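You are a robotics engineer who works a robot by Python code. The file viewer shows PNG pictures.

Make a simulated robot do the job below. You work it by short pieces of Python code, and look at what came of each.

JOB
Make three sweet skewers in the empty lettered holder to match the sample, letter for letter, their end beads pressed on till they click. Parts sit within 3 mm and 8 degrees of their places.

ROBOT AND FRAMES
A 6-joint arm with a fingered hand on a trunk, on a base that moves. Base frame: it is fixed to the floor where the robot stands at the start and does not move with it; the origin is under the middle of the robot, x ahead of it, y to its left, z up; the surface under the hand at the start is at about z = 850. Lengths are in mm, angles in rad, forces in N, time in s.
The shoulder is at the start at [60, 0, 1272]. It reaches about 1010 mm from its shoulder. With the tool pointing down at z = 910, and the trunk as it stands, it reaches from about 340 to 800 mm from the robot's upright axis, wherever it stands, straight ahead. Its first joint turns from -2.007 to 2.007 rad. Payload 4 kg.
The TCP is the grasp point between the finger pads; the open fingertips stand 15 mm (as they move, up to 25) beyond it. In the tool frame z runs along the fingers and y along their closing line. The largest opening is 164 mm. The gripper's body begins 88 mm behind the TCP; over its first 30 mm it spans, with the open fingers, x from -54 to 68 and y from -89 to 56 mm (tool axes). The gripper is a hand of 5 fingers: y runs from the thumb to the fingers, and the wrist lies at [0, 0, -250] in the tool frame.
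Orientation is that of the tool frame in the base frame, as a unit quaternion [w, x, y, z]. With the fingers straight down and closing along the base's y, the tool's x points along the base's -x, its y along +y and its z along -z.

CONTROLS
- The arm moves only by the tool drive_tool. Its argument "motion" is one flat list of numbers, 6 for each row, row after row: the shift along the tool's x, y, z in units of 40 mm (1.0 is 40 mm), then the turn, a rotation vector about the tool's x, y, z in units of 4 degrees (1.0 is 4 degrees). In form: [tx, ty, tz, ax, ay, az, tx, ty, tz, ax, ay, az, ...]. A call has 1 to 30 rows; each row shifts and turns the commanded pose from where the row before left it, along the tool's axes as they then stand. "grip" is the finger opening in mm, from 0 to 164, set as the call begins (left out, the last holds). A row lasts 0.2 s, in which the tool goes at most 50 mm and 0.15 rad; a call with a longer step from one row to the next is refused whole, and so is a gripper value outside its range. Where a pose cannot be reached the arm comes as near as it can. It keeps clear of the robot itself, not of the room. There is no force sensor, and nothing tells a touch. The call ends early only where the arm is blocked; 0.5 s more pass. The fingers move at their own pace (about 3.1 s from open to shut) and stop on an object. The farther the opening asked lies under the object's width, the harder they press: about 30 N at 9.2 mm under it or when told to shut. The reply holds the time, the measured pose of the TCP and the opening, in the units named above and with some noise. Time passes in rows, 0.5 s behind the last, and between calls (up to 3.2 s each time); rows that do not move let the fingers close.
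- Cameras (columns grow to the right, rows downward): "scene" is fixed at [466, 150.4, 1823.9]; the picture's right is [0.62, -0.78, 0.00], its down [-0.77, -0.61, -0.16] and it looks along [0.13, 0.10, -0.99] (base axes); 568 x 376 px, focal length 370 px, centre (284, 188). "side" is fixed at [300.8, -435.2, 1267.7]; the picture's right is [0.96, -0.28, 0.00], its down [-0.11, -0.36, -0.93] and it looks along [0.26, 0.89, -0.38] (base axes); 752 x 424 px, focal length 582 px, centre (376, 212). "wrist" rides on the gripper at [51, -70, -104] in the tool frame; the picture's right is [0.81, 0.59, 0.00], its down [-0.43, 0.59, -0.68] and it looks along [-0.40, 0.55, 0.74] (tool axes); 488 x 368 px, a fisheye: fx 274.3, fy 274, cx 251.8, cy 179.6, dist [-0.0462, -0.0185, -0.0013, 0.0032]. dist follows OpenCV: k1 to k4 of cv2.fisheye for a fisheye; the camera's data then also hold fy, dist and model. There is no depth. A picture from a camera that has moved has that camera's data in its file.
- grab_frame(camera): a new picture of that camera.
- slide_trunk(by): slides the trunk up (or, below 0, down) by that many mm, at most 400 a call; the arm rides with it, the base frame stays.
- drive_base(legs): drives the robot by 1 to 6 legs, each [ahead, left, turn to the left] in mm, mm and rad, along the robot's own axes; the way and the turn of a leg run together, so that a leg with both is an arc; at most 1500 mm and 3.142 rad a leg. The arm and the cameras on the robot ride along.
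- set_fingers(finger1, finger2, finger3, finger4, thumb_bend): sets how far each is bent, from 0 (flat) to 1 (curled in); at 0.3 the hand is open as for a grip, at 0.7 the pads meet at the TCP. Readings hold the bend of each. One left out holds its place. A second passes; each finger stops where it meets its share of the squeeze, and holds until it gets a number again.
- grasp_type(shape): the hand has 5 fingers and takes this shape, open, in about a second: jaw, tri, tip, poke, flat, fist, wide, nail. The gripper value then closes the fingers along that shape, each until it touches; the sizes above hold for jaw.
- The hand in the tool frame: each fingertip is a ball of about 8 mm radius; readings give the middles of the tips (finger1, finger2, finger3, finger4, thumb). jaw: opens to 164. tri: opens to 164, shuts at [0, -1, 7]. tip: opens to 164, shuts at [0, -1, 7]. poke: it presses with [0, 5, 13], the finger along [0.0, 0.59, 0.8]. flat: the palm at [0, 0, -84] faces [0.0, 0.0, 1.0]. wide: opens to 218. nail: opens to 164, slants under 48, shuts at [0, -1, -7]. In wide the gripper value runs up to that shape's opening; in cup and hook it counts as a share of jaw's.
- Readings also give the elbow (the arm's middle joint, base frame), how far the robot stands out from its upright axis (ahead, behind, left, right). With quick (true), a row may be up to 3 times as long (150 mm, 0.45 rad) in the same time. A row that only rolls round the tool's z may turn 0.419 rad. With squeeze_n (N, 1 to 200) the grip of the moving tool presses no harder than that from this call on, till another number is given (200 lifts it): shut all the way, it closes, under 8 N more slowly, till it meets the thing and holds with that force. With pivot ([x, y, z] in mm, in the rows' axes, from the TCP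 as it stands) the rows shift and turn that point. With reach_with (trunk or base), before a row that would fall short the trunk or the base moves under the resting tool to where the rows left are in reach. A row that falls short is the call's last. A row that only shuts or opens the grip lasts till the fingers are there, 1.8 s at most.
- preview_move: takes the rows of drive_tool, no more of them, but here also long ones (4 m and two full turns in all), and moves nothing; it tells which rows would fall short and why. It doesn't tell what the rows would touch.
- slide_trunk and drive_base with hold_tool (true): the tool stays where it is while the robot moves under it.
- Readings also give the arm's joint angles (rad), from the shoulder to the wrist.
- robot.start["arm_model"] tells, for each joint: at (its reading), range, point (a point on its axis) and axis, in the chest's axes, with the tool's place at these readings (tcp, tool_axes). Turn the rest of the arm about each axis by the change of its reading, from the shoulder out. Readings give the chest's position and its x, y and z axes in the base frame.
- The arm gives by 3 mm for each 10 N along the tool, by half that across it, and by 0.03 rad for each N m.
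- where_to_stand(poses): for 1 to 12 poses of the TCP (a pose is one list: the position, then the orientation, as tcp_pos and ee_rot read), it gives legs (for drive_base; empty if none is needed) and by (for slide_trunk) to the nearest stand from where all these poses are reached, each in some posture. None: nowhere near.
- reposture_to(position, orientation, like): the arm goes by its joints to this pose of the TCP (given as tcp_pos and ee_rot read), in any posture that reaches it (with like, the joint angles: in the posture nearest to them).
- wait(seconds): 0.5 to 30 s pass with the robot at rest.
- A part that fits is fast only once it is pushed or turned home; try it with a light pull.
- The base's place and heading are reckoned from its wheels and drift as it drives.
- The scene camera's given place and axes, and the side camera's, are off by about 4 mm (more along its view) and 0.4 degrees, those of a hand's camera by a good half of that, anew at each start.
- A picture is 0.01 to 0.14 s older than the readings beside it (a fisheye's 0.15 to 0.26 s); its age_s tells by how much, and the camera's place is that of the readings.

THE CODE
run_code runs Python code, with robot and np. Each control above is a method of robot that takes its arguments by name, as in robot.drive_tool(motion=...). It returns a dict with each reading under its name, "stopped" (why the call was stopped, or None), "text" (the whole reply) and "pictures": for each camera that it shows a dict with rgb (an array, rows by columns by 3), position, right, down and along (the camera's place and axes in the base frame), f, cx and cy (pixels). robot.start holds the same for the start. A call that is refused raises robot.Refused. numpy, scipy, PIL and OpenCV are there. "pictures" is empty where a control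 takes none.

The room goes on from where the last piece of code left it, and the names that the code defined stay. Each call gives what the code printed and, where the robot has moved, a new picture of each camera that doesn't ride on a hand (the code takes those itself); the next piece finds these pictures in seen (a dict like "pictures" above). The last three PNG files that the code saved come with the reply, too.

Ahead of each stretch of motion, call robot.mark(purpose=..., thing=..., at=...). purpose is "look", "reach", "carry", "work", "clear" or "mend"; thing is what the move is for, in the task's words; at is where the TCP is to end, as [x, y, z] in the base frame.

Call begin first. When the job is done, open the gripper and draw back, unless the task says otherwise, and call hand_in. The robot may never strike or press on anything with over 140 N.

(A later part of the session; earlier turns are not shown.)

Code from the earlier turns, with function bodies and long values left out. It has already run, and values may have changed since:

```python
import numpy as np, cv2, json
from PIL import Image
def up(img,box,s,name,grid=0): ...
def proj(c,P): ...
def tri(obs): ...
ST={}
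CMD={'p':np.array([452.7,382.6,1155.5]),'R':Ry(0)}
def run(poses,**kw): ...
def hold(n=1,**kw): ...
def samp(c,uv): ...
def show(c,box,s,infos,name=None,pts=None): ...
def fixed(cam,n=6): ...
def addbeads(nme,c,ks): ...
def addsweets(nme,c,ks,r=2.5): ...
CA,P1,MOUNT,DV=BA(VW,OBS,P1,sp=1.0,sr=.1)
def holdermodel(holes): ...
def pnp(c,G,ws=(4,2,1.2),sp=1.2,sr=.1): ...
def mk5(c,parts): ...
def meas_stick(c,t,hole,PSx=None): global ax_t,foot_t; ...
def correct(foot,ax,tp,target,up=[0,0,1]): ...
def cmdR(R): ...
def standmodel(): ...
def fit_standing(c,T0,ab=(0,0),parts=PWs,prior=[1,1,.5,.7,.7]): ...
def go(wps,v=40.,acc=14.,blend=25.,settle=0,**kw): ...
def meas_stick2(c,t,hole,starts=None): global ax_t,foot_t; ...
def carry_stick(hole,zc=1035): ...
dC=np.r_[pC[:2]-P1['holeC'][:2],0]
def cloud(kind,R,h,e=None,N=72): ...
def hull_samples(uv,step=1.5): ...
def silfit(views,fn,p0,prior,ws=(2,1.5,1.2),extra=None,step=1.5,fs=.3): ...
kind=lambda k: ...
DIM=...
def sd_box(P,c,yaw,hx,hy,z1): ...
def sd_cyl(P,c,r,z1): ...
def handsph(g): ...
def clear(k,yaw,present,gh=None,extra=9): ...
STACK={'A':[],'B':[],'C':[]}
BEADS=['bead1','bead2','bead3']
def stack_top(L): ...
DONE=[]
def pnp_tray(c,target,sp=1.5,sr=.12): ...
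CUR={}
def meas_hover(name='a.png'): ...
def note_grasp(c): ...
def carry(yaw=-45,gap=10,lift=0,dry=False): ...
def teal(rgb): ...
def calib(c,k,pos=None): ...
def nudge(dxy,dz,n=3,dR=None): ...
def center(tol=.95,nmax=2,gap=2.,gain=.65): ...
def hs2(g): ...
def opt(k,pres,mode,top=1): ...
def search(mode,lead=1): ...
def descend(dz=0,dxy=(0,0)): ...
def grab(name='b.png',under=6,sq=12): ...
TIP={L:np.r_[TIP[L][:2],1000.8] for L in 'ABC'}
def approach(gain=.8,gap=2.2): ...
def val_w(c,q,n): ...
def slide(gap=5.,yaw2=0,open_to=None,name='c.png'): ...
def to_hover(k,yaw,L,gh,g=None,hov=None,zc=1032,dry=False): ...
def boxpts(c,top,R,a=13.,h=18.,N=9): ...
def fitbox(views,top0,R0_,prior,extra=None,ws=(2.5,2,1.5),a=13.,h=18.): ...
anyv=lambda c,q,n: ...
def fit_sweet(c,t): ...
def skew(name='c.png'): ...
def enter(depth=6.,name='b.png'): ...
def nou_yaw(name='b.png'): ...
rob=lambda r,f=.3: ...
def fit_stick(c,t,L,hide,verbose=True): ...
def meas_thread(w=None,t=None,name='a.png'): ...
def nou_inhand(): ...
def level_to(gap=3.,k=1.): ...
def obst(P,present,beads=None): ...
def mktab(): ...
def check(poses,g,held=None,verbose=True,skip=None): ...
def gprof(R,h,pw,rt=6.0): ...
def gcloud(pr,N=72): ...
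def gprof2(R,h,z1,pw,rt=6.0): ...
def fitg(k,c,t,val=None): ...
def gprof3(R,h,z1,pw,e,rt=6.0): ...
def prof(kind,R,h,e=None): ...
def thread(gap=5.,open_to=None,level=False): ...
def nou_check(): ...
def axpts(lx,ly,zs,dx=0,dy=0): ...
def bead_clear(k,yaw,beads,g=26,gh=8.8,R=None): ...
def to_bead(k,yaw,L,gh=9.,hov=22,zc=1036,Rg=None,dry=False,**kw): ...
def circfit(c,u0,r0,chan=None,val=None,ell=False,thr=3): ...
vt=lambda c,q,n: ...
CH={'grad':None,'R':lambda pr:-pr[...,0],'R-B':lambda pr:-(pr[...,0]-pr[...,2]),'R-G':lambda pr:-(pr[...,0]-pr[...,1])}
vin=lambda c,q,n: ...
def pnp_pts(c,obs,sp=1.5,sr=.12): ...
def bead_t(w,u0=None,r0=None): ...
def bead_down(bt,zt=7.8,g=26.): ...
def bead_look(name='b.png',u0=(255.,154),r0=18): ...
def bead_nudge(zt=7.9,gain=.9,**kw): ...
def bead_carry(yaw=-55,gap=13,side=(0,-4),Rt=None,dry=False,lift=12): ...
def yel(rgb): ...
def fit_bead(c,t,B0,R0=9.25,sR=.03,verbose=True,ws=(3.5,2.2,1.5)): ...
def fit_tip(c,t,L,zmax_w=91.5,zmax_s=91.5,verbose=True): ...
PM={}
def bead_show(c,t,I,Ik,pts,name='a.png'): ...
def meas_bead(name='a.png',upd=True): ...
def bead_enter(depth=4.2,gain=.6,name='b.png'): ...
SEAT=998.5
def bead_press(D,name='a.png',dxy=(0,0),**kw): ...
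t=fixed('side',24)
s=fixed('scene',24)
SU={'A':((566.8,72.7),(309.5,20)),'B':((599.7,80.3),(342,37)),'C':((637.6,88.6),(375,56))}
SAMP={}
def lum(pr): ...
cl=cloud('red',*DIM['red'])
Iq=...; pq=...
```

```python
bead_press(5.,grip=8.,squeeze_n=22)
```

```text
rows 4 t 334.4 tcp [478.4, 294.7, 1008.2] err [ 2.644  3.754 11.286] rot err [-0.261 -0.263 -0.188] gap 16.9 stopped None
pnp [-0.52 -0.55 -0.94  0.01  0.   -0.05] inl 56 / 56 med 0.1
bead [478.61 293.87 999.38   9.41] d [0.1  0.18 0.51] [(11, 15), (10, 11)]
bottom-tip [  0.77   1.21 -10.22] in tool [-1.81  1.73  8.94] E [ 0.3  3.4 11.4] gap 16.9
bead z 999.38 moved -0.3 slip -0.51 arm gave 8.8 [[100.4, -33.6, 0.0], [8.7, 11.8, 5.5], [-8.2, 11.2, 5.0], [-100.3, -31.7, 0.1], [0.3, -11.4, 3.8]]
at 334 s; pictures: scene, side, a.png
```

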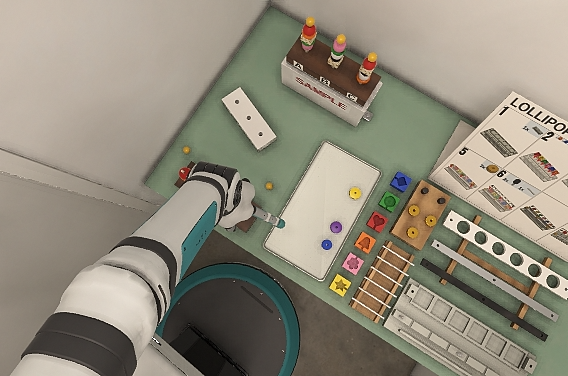

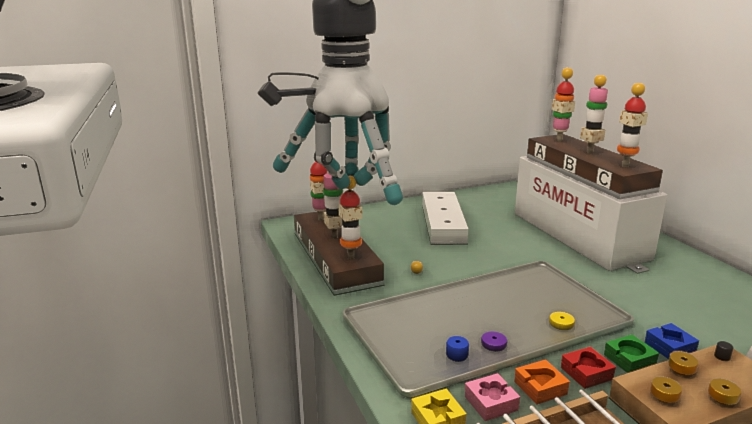

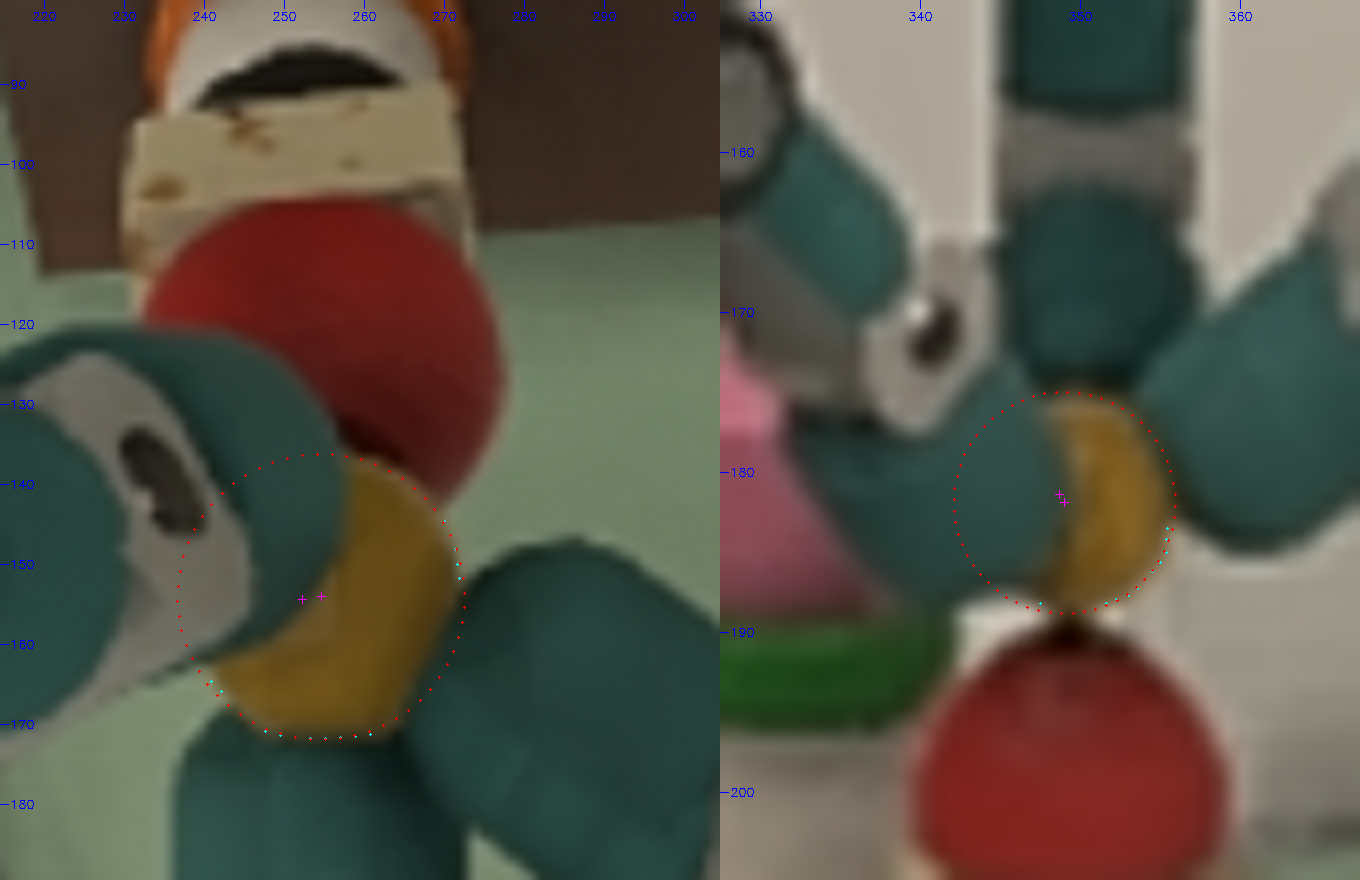

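```python
def stack_shift(ta,tb,L):
    """vertical shift (mm) of the lower sweets between two side pictures"""
    u=proj(ta,np.r_[TIP[L][:2],950]); x0,y0=int(u[0]),int(u[1]); hw,hh=(9,22) if L=='C' else (5,16); best=[]
    if L=='B': x0+=1
    if L=='A': x0-=2
    yy,xx=np.mgrid[y0-hh:y0+hh+1,x0-hw:x0+hw+1]; uv=np.stack([xx,yy],-1).astype(float); A=samp(ta,uv)
    for dy in np.arange(-8,3,.1):
        for dx in np.arange(-1.5,1.6,.25):
            Bq=samp(tb,uv+[dx,dy]); best.append((1-np.corrcoef(A.ravel(),Bq.ravel())[0,1],dx,dy))
    e,dx,dy=min(best); sc=(proj(ta,np.r_[TIP[L][:2],949])-u)[1]; print('stack rose',round(-dy/sc,2),'dx',dx,'misfit',round(e,4)); return -dy/sc
t_press=CUR['t']; tC0=t
bead_press(-14.,grip=12.,squeeze_n=12); stack_shift(t_press,CUR['t'],'C')
Image.fromarray(np.hstack([up(x_['rgb'],(320,160,385,270),8,None,10) for x_ in (t_press,CUR['t'])])).save('b.png')
```

```text
rows 7 t 336.1 tcp [476.1, 292.1, 1013.1] err [0.344 1.154 2.186] rot err [-0.407  0.201 -0.188] gap 15.0 stopped None
pnp [-0.66 -0.79  0.45  0.01 -0.01 -0.03] inl 55 / 56 med 0.08
bead [ 477.09  292.3  1002.31    9.42] d [ 0.14  0.01 -2.34] [(13, 16), (14, 14)]
bottom-tip [-0.74 -0.37 -7.29] in tool [-1.87  1.84 11.28] E [-1.3  1.8  2.7] gap 15.0
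bead z 1002.31 moved 2.92 slip 2.34 arm gave 0.1 [[100.4, -33.6, 0.0], [7.3, 10.6, 5.8], [-7.5, 11.1, 6.1], [-100.3, -31.7, 0.1], [0.2, -13.5, 4.8]]
stack rose 1.51 dx -0.75 misfit 0.0161
at 336 s; pictures: scene, side, a.png, b.png
```

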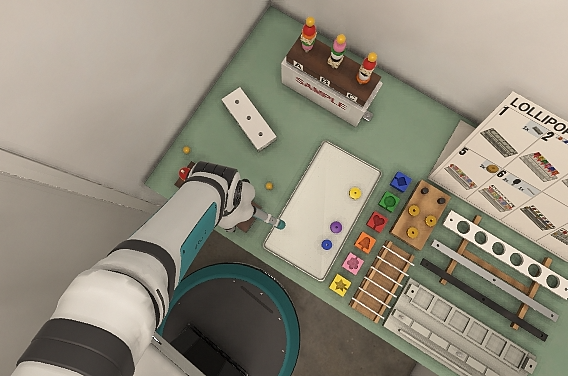

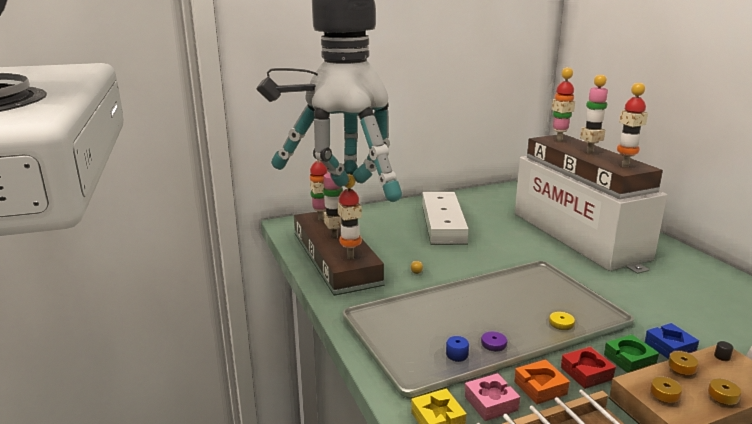

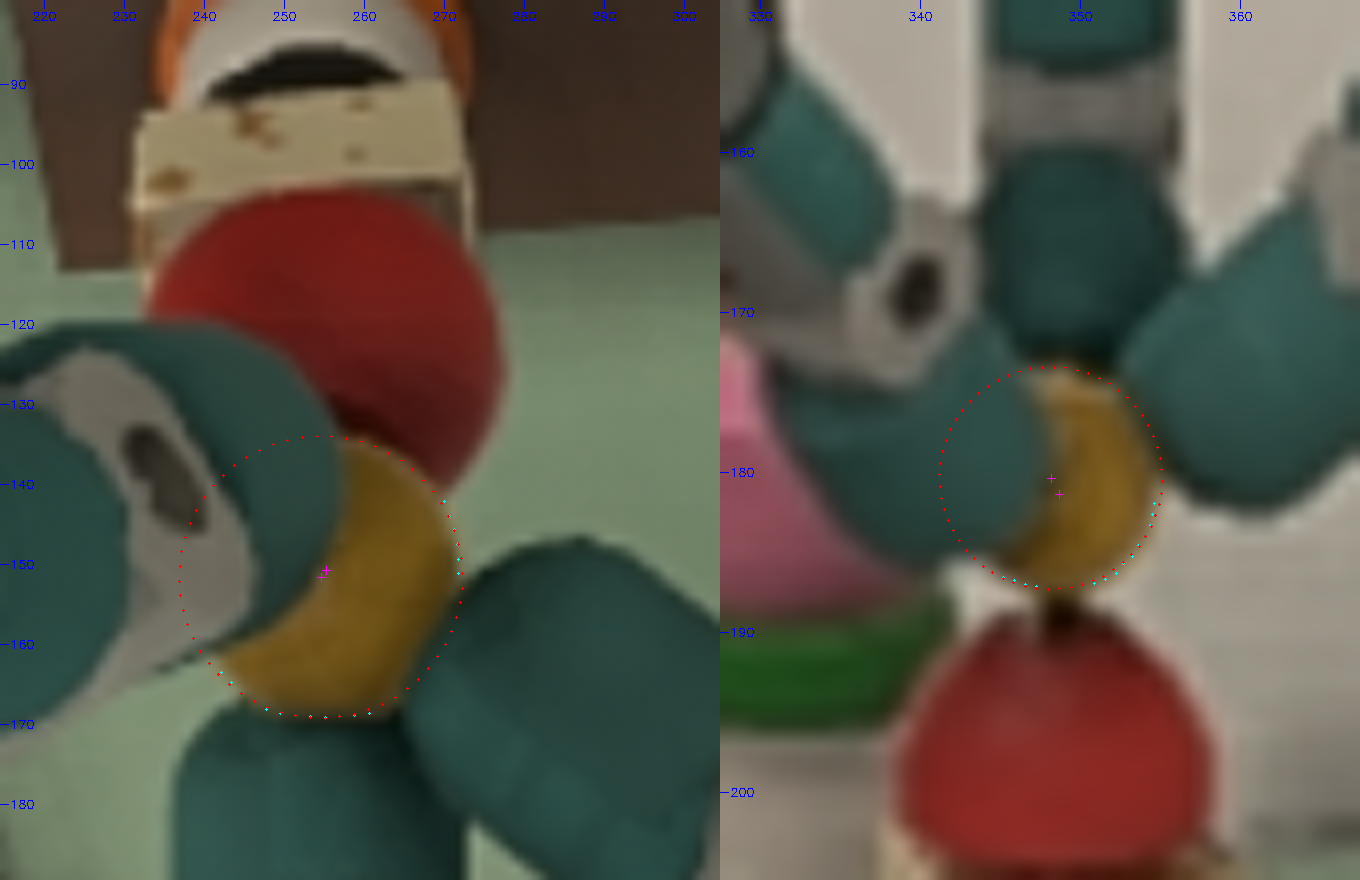

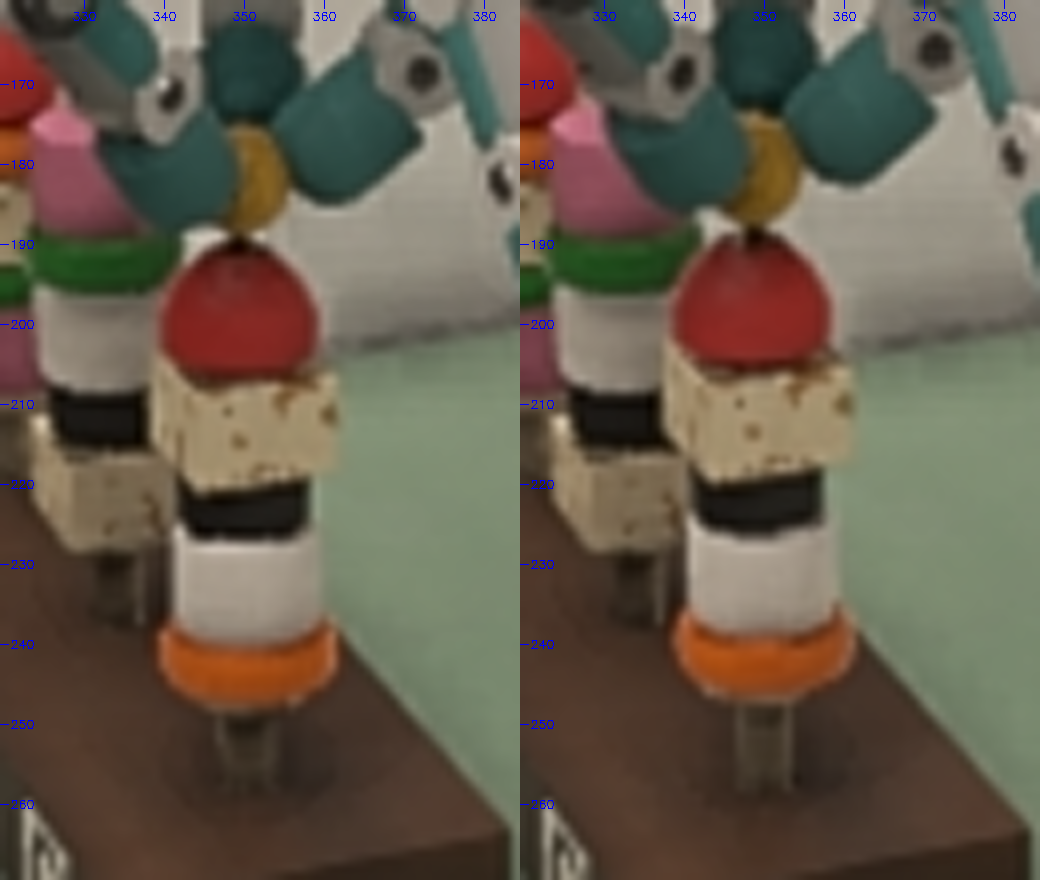

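```python
def patch_shift(ta,tb,box,ry=(-8,3),rx=(-2,2)):
    yy,xx=np.mgrid[box[1]:box[3]+1,box[0]:box[2]+1]; uv=np.stack([xx,yy],-1).astype(float); A=samp(ta,uv)
    f=lambda d:1-np.corrcoef(A.ravel(),samp(tb,uv+d).ravel())[0,1]
    e,dx,dy=min((f(np.array([dx,dy])),dx,dy) for dy in np.arange(*ry,.25) for dx in np.arange(*rx,.25))
    e,dx,dy=min((f(np.array([a,b])),a,b) for b in dy+np.arange(-.25,.26,.05) for a in dx+np.arange(-.25,.26,.05)); return np.round([dx,dy,e],3)
t_pull=fixed('side',20)
for nm,bx in (('bead lower right',(351,183,357,188)),('gumdrop right top',(352,190,361,203)),('nougat',(343,207,363,222)),('black/white',(344,220,360,232)),('orange',(342,236,363,249))):
    print(nm,patch_shift(tC0,t_pull,bx))
```

```text
bead lower right [-0.4   -2.05   0.019]
gumdrop right top [-0.7   -1.7    0.007]
nougat [-0.55  -1.65   0.024]
black/white [-0.55 -1.5   0.01]
orange [-0.4   -1.4    0.018]
at 336 s; pictures: none, as the robot has not moved
```

```python
RBw=9.30; GCB=np.array([-1.6,1.9,0.])
for y in list(range(-200,-120,5))+list(range(4,26,2)):
    d=bead_clear('bead1',y,['bead1','bead3'],gh=11.); print(y,{k:round(v,1) for k,v in sorted(d.items(),key=lambda x:x[1])[:3]})
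```

```text
-200 {'holder': -23.8, 'skB': -11.4, 'stickB': -10.4}
-195 {'holder': -28.1, 'skB': -7.5, 'stickB': -6.5}
-190 {'holder': -28.1, 'skB': 0.3, 'stickB': 1.3}
-185 {'holder': -30.6, 'skC': 3.0, 'stickC': 4.0}
-180 {'holder': -30.6, 'skC': -5.1, 'stickC': -4.1}
-175 {'holder': -30.6, 'skC': -13.6, 'stickC': -12.6}
-170 {'holder': -30.6, 'skC': -22.1, 'stickC': -21.1}
-165 {'holder': -30.6, 'skC': -24.5, 'stickC': -23.5}
-160 {'holder': -30.6, 'skC': -16.2, 'stickC': -15.2}
-155 {'holder': -25.1, 'stand': -10.6, 'skC': -7.6}
-150 {'holder': -18.1, 'stand': -13.4, 'skC': 0.7}
-145 {'stand': -16.6, 'holder': -10.3, 'skC': 8.5}
-140 {'stand': -10.6, 'holder': -4.0, 'skC': 16.3}
-135 {'stand': -3.1, 'holder': 2.2, 'rim0': 19.7}
-130 {'stand': 7.0, 'holder': 8.5, 'rim0': 12.1}
-125 {'rim0': 5.9, 'holder': 14.6, 'stand': 17.2}
4 {'holder': -4.0, 'rim0': 13.6, 'skC': 16.3}
6 {'holder': -1.6, 'rim0': 16.6, 'skC': 19.5}
8 {'holder': 0.9, 'rim0': 19.8, 'skC': 22.3}
10 {'holder': 3.4, 'rim0': 18.1, 'skC': 25.2}
12 {'holder': 6.0, 'rim0': 15.0, 'skC': 28.1}
14 {'holder': 8.5, 'rim0': 12.1, 'skC': 30.9}
16 {'rim0': 9.4, 'holder': 11.0, 'skC': 32.3}
18 {'rim0': 7.0, 'holder': 13.4, 'skC': 32.1}
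20 {'rim0': 4.7, 'holder': 15.8, 'skC': 31.0}
22 {'rim0': 2.3, 'holder': 18.2, 'skC': 30.0}
24 {'rim0': 0.3, 'holder': 20.3, 'skC': 29.0}
at 336 s; pictures: none, as the robot has not moved
```

```python
def bead_release(down,dxy=(0,0),**kw):
    L=CUR['L']; p0=CMD['p'].copy(); run([(p0+np.array([*dxy,-down])*a_,CMD['R']) for a_ in (.5,1,1)])
    robot.mark(purpose='clear',thing='end bead on '+L,at=[*CMD['p'][:2].round(1).tolist(),1044])
    hold(2,grip=27.); DONE.append(L); BEADS.remove(CUR['k'])
bead_release(4.5,dxy=(.4,0))
def meas_seat(L,t,xy=None):
    A_=np.radians(np.arange(0,360,12)); T_=np.radians(np.arange(-70,91,10)); ball=np.stack([np.outer(np.cos(T_),np.cos(A_)),np.outer(np.cos(T_),np.sin(A_)),np.outer(np.sin(T_),1+0*A_)],-1).reshape(-1,3)
    B=np.r_[TIP[L][:2] if xy is None else xy,999]; d=B-t['position']; d/=np.linalg.norm(d); e=np.cross(d,[0,0,1]); e/=np.linalg.norm(e); ut=proj(t,B); kd=kind(STACK[L][-1]); cl=cloud(kd,*DIM[kd])
    pb,Ib=silfit([(t,lambda c,q,n:(n[:,1]<.85)&~(samp(c,q+1.5*n)[:,0]>1.3*samp(c,q+1.5*n)[:,1]))],lambda p:ball*p[2]+B+e*p[0]+[0,0,p[1]],[0,0,9.0],[2,2,1],ws=(2,1.5,1.2))
    pq,Iq=silfit([(t,lambda c,q,n:(n[:,1]<.3)&(abs(q[:,0]-ut[0])>3.5)&((n[:,0]>0)|(L=='A')))],lambda p:cl+B+e*p[0]+[0,0,p[1]],[pb[0],stack_top(L)-999],[.7,3],ws=(1.5,1.2))
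    print(L,'ball',pb.round(2),Ib[0]['n'],'sweet',pq.round(2),Iq[0]['n'],'centre over top',round(pb[1]-pq[1],2),'bead z',round(999+pb[1],2)); return Ib+Iq
if to_bead('bead1',15,'B',gh=11.3,hov=20):
    bead_look(u0=(253.,131),r0=16); t=fixed('side',20); I=meas_seat('C',t); show(t,(300,145,380,270),8,I,'a.png'); show(CUR['w'],(0,0,488,368),2,[],'c.png')
```

```text
rows 3 t 337.0 tcp [477.5, 291.8, 1010.3] err [1.344 0.854 3.886] rot err [-0.305  0.148 -0.188] gap 15.3 stopped None
rows 2 t 338.7 tcp [476.8, 291.7, 1008.7] err [0.644 0.754 2.286] rot err [-0.407  0.201 -0.188] gap 27.7 stopped None
clear {'stickC': 10, 'holder': 13}
f 0.5 rows 15
rows 17 t 342.3 tcp [575.3, 285.6, 889.5] err [0.233 0.456 1.3  ] rot err [-0.639  0.178 -0.047] gap 27.1 stopped None
bead in tool [-0.6   1.04 31.3 ] px [255.44 129.46  15.72  -0.  ] 44 44 at z=7.8: [  7.85 -11.11   7.8 ] from reading [-1.3  1.2 30.3]
C ball [-0.27 -0.28  8.71] 30 sweet [ -1.26 -12.97] 15 centre over top 12.69 bead z 998.72
at 342 s; pictures: scene, side, b.png, a.png, c.png
```

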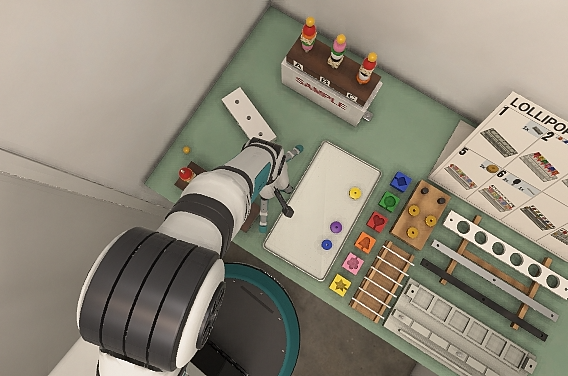

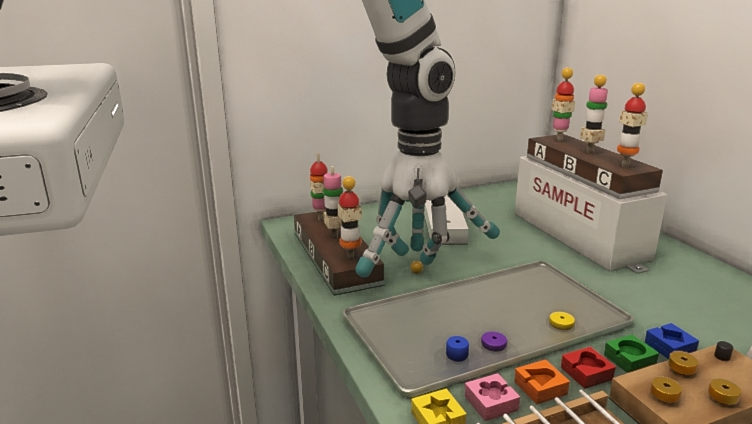

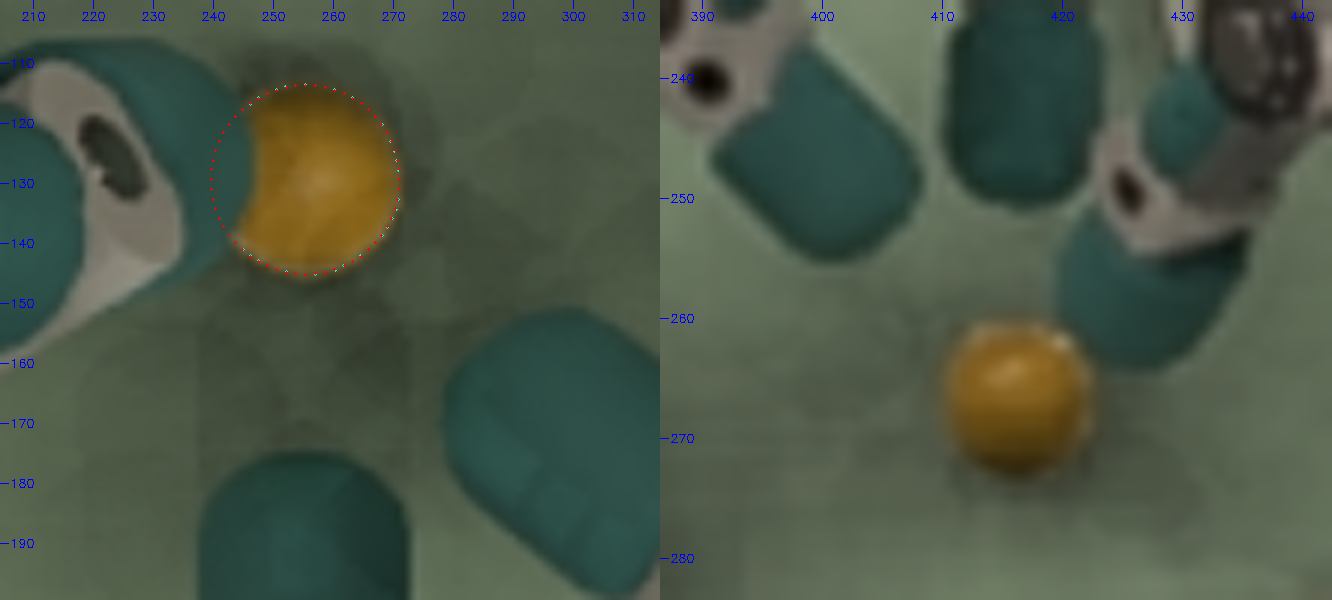

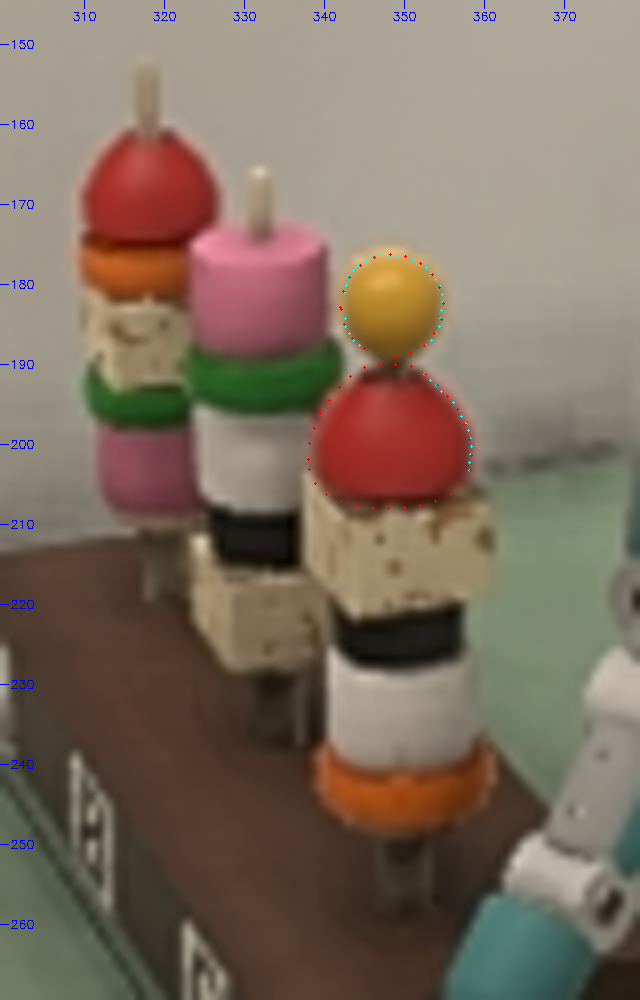

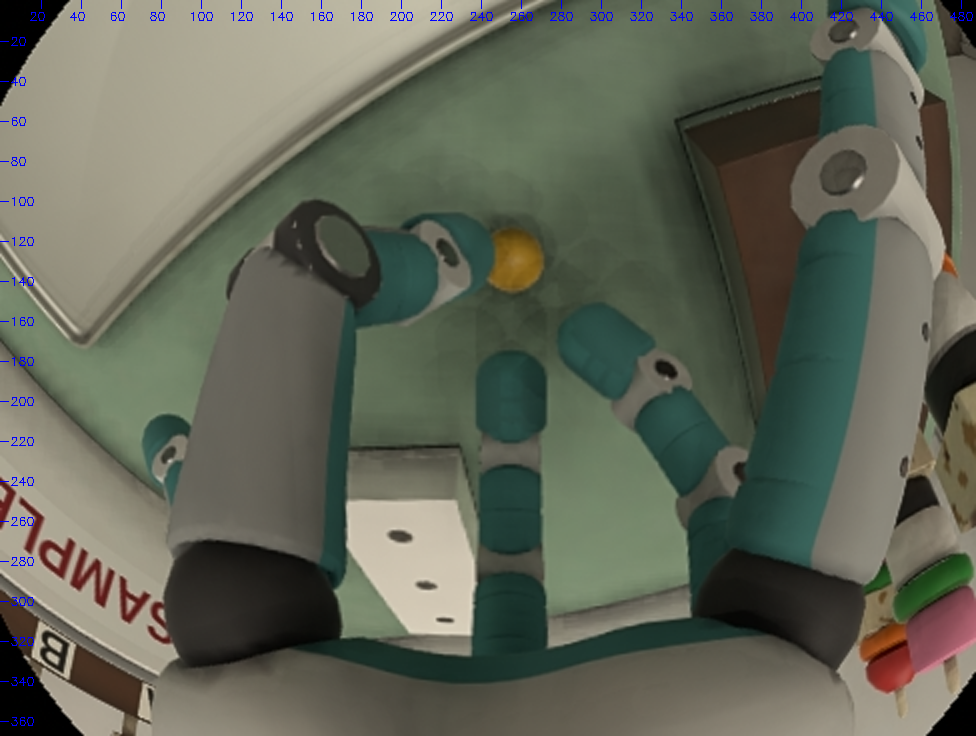

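```python
o,dt=CUR['ray']; bt=o+dt*(30.9-o[2])/dt[2]
bead_down(bt,zt=9.3,g=None); bead_look(); print(ST['fingertips'])
```

```text
dv [ -0.75  -1.55 -21.61]
rows 6 t 343.8 tcp [575.0, 284.6, 869.2] err [0.685 1.004 2.605] rot err [-0.364  0.134  0.056] gap 27.1 stopped None
bead in tool [-1.88  3.15  9.94] px [256.09 154.75  17.52  -0.  ] 50 54 at z=7.8: [-0.94  1.8   7.8 ] from reading [-1.7  2.1 10.1]
[[111.3, -36.4, -9.1], [11.9, 17.6, 6.0], [-11.9, 17.8, 7.3], [-111.1, -35.7, -9.0], [0.0, -21.6, 5.9]]
at 344 s; pictures: scene, side, b.png
```

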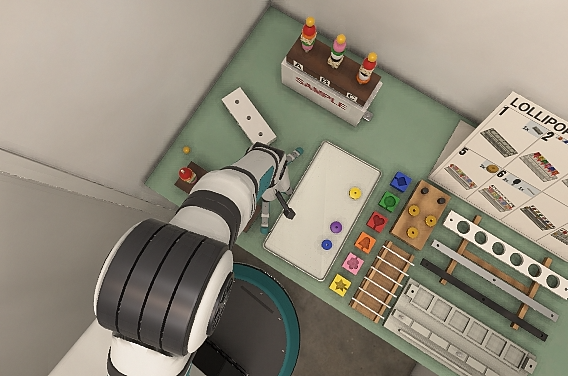

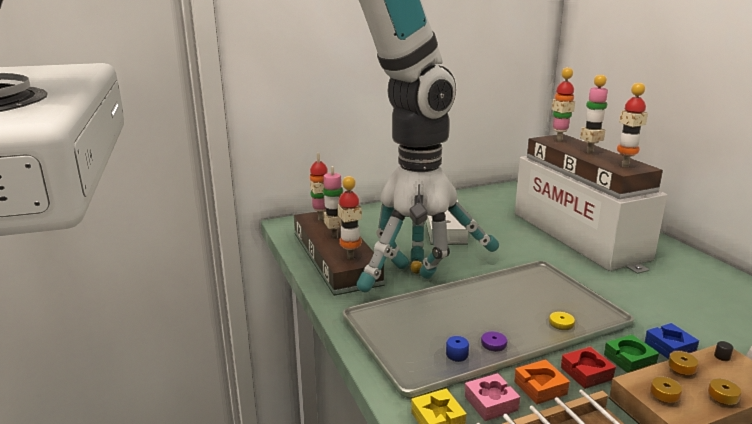

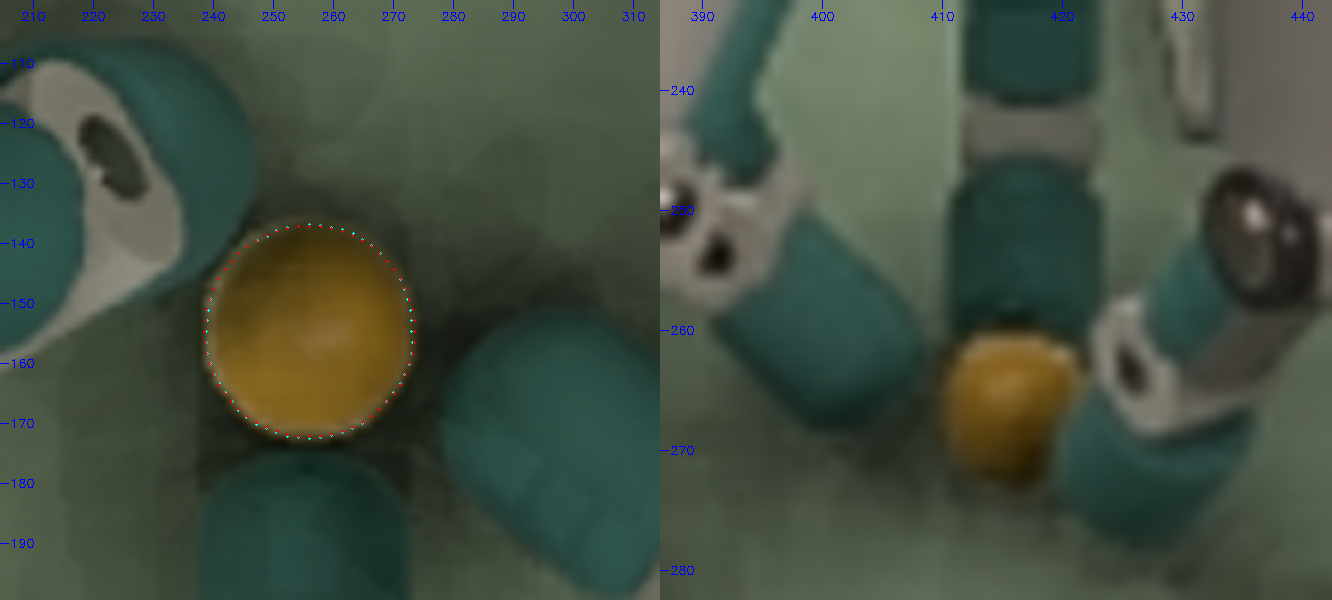

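```python
bt=bead_nudge(zt=9.6,gain=.8,grip=23.)
o,dt=CUR['ray']; b2=o+dt*(9.8-o[2])/dt[2]; print(b2)
if np.linalg.norm((b2-GCB)[:2])<1.4:
    hold(3,grip=12.,squeeze_n=12); bead_look(); print(ST['fingertips'],ST['bend'])
```

```text
dv [-0.05  1.02 -0.27]
rows 3 t 344.8 tcp [575.0, 284.0, 868.5] err [ 0.73  -0.62   2.176] rot err [-0.364  0.134  0.056] gap 23.3 stopped None
bead in tool [-1.48  2.58  9.41] px [256.08 154.35  17.62  -0.  ] 27 31 at z=7.8: [-0.78  1.57  7.8 ] from reading [-1.8  1.6  8.4]
[-1.654  2.829  9.8  ]
rows 3 t 346.3 tcp [575.1, 284.1, 868.4] err [ 0.83  -0.52   2.076] rot err [-0.364  0.134  0.056] gap 16.7 stopped None
bead in tool [-2.5   1.97  9.88] px [253.86 153.98  17.58  -0.  ] 21 21 at z=7.8: [-1.58  0.68  7.8 ] from reading [-1.8  1.6  8.4]
[[98.1, -31.9, 1.3], [8.4, 11.2, 5.9], [-8.4, 11.2, 4.9], [-97.6, -32.5, 0.9], [0.6, -14.3, 4.9]] [0.19, 0.68, 0.68, 0.19, 0.66]
at 346 s; pictures: scene, side, b.png
```

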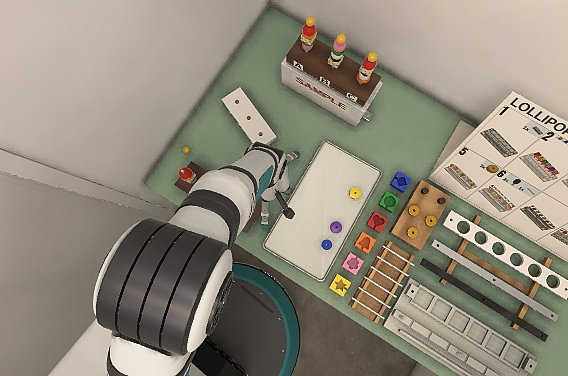

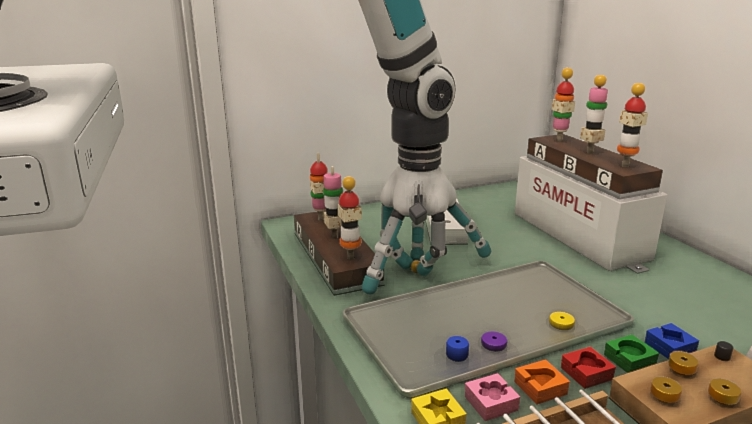

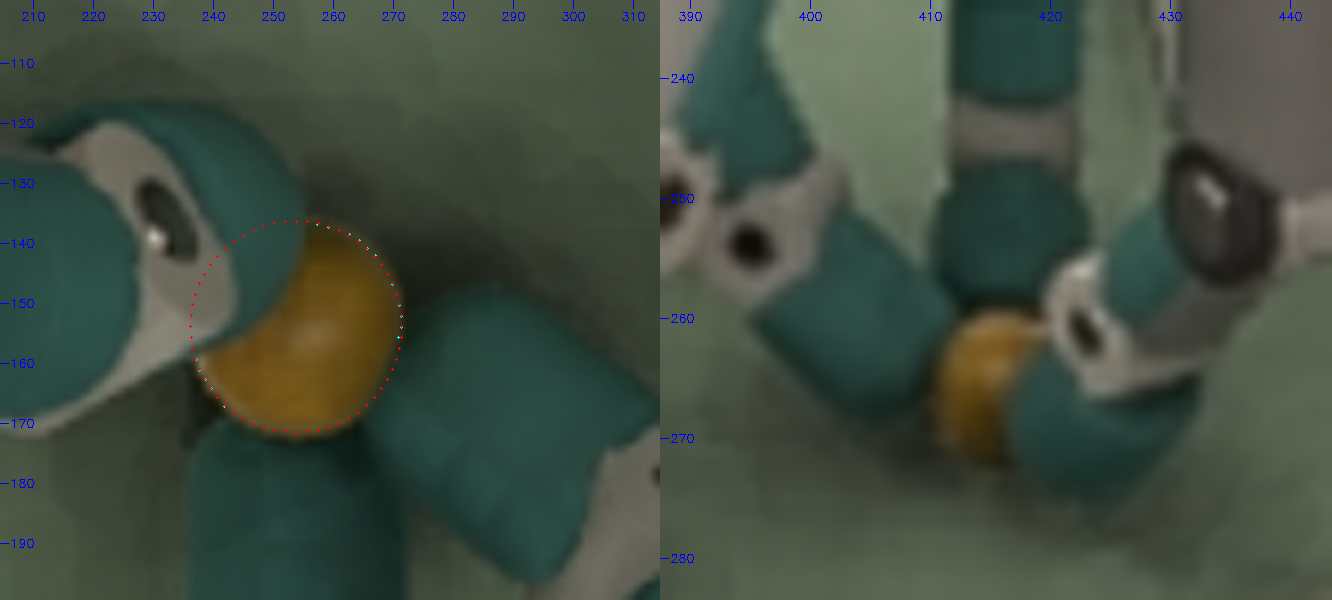

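```python
robot.mark(purpose='carry',thing='end bead for B',at=[471,368,1009])
CUR['bt']=np.array([-2.3,1.6,9.6]); PM.pop('B',None)
if bead_carry(yaw=-47,lift=40,gap=13,side=(0,-5)): meas_bead()
```

```text
clear {'stickC': 16, 'holder': 10}
f 0.05 rows 17
rows 19 t 350.2 tcp [472.1, 364.7, 1031.3] err [1.108 2.185 0.702] rot err [-0.199  0.35   0.07 ] gap 16.7 stopped None
pnp [-0.09 -1.14  0.08  0.02  0.   -0.01] inl 77 / 79 med 0.06
bead [ 472.83  364.09 1024.06    9.42] d [-0.44  0.1   0.93] [(19, 27), (14, 14)]
stick [ 0.   -0.02 -0.04 -0.42] [(20, 20), (20, 24)] tip [ 471.01  367.15 1000.6 ]
bottom-tip [ 1.82 -3.06 14.46] in tool [-1.93  1.35  8.67] E [-0.5  2.1  2.1] gap 16.7
at 350 s; pictures: scene, side, a.png
```

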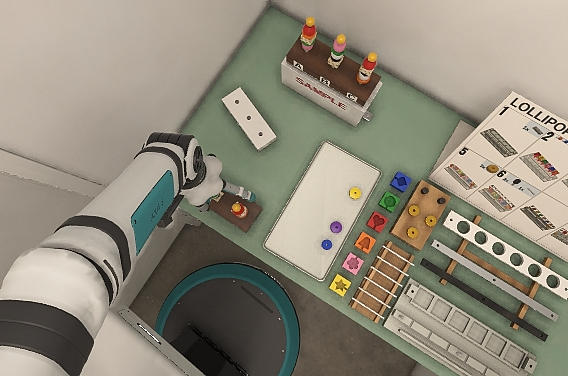

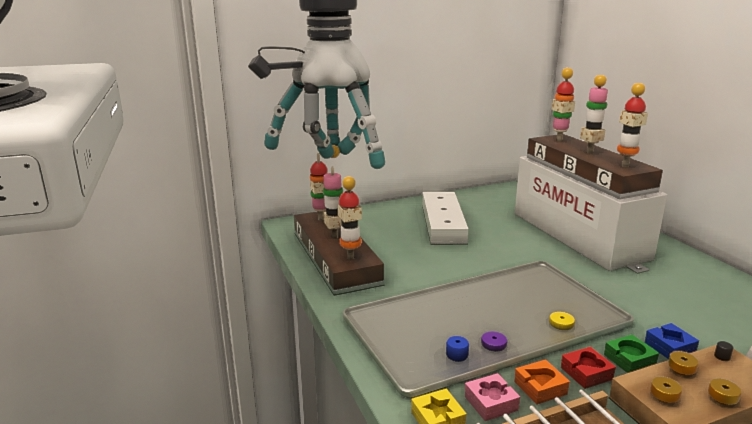

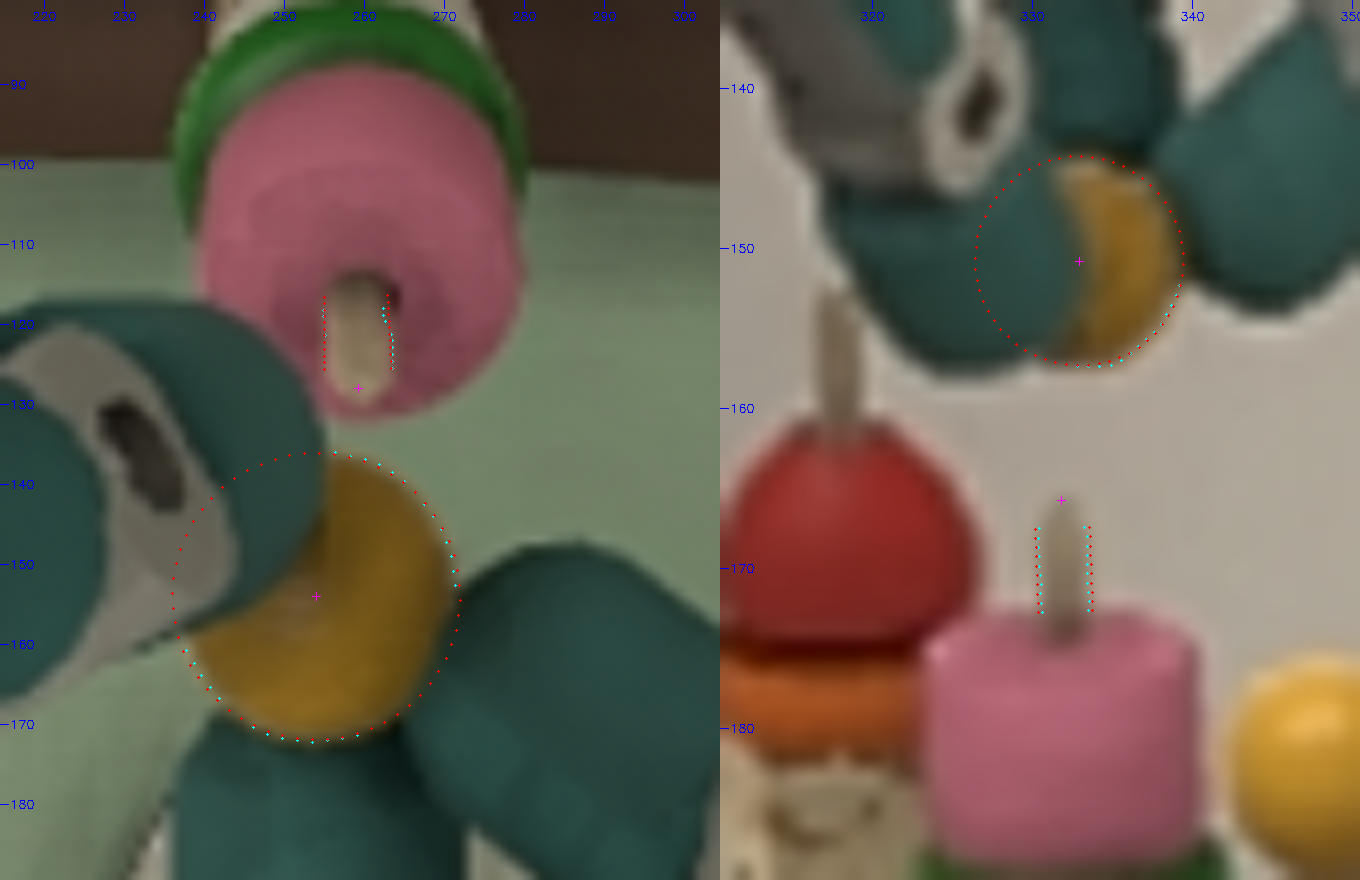

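```python
def bead_on():
    L=CUR['L']; PM[L]=(fit_tip(CUR['c'],CUR['t'],L,verbose=False)[3].copy(),np.array([.1,.1,.15,.1]))
    o=CUR['off']; nudge(-o[:2]*.9,-(o[2]-2.2)); meas_bead()
    o=CUR['off']
    if np.hypot(*o[:2])>1.35:
        run([(CMD['p']+[-o[0]*.7,-o[1]*.7,0],CMD['R'])]*3); meas_bead()
        if np.hypot(*CUR['off'][:2])>1.35: print('NOT CENTRED'); return False
    bead_enter(gain=.5); return CUR['off'][2]<-3
print(bead_on())
```

```text
rows 4 t 351.1 tcp [470.2, 367.5, 1020.5] err [0.846 2.235 2.166] rot err [-0.199  0.35   0.07 ] gap 17.3 stopped None
pnp [-1.63  1.33 -2.22  0.   -0.01 -0.03] inl 78 / 78 med 0.08
bead [ 471.97  367.94 1012.77    9.41] d [ 0.77  0.2  -0.75] [(19, 22), (9, 15)]
stick [-0.    0.02 -0.06 -0.35] [(20, 20), (7, 24)] tip [ 470.96  367.33 1000.6 ]
bottom-tip [1.01 0.61 3.17] in tool [-2.3   2.05  9.42] E [-0.5  2.9  3.8] gap 17.3
rows 7 t 352.7 tcp [468.1, 366.7, 1014.0] err [-0.749  1.739  3.034] rot err [-0.199  0.35   0.07 ] gap 17.3 stopped None
pnp [-0.33  0.62 -0.54  0.01  0.01 -0.06] inl 78 / 79 med 0.09
bead [ 470.68  367.5  1005.24    9.41] d [-0.23  0.19  0.48] [(14, 17), (7, 15)]
stick [-0.01 -0.01 -0.1  -0.42] [(20, 20)] tip [ 470.87  367.17 1000.6 ]
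bottom-tip [-0.18  0.34 -4.35] in tool [-2.    2.01  8.94] E [-1.   2.6  3.2] gap 17.3
lost -0.16 slip -0.48 [[88.5, -28.8, 4.8], [8.4, 11.2, 5.9], [-8.0, 10.7, 5.7], [-88.5, -28.3, 4.9], [0.6, -14.3, 4.9]]
True
at 353 s; pictures: scene, side, a.png, b.png
```

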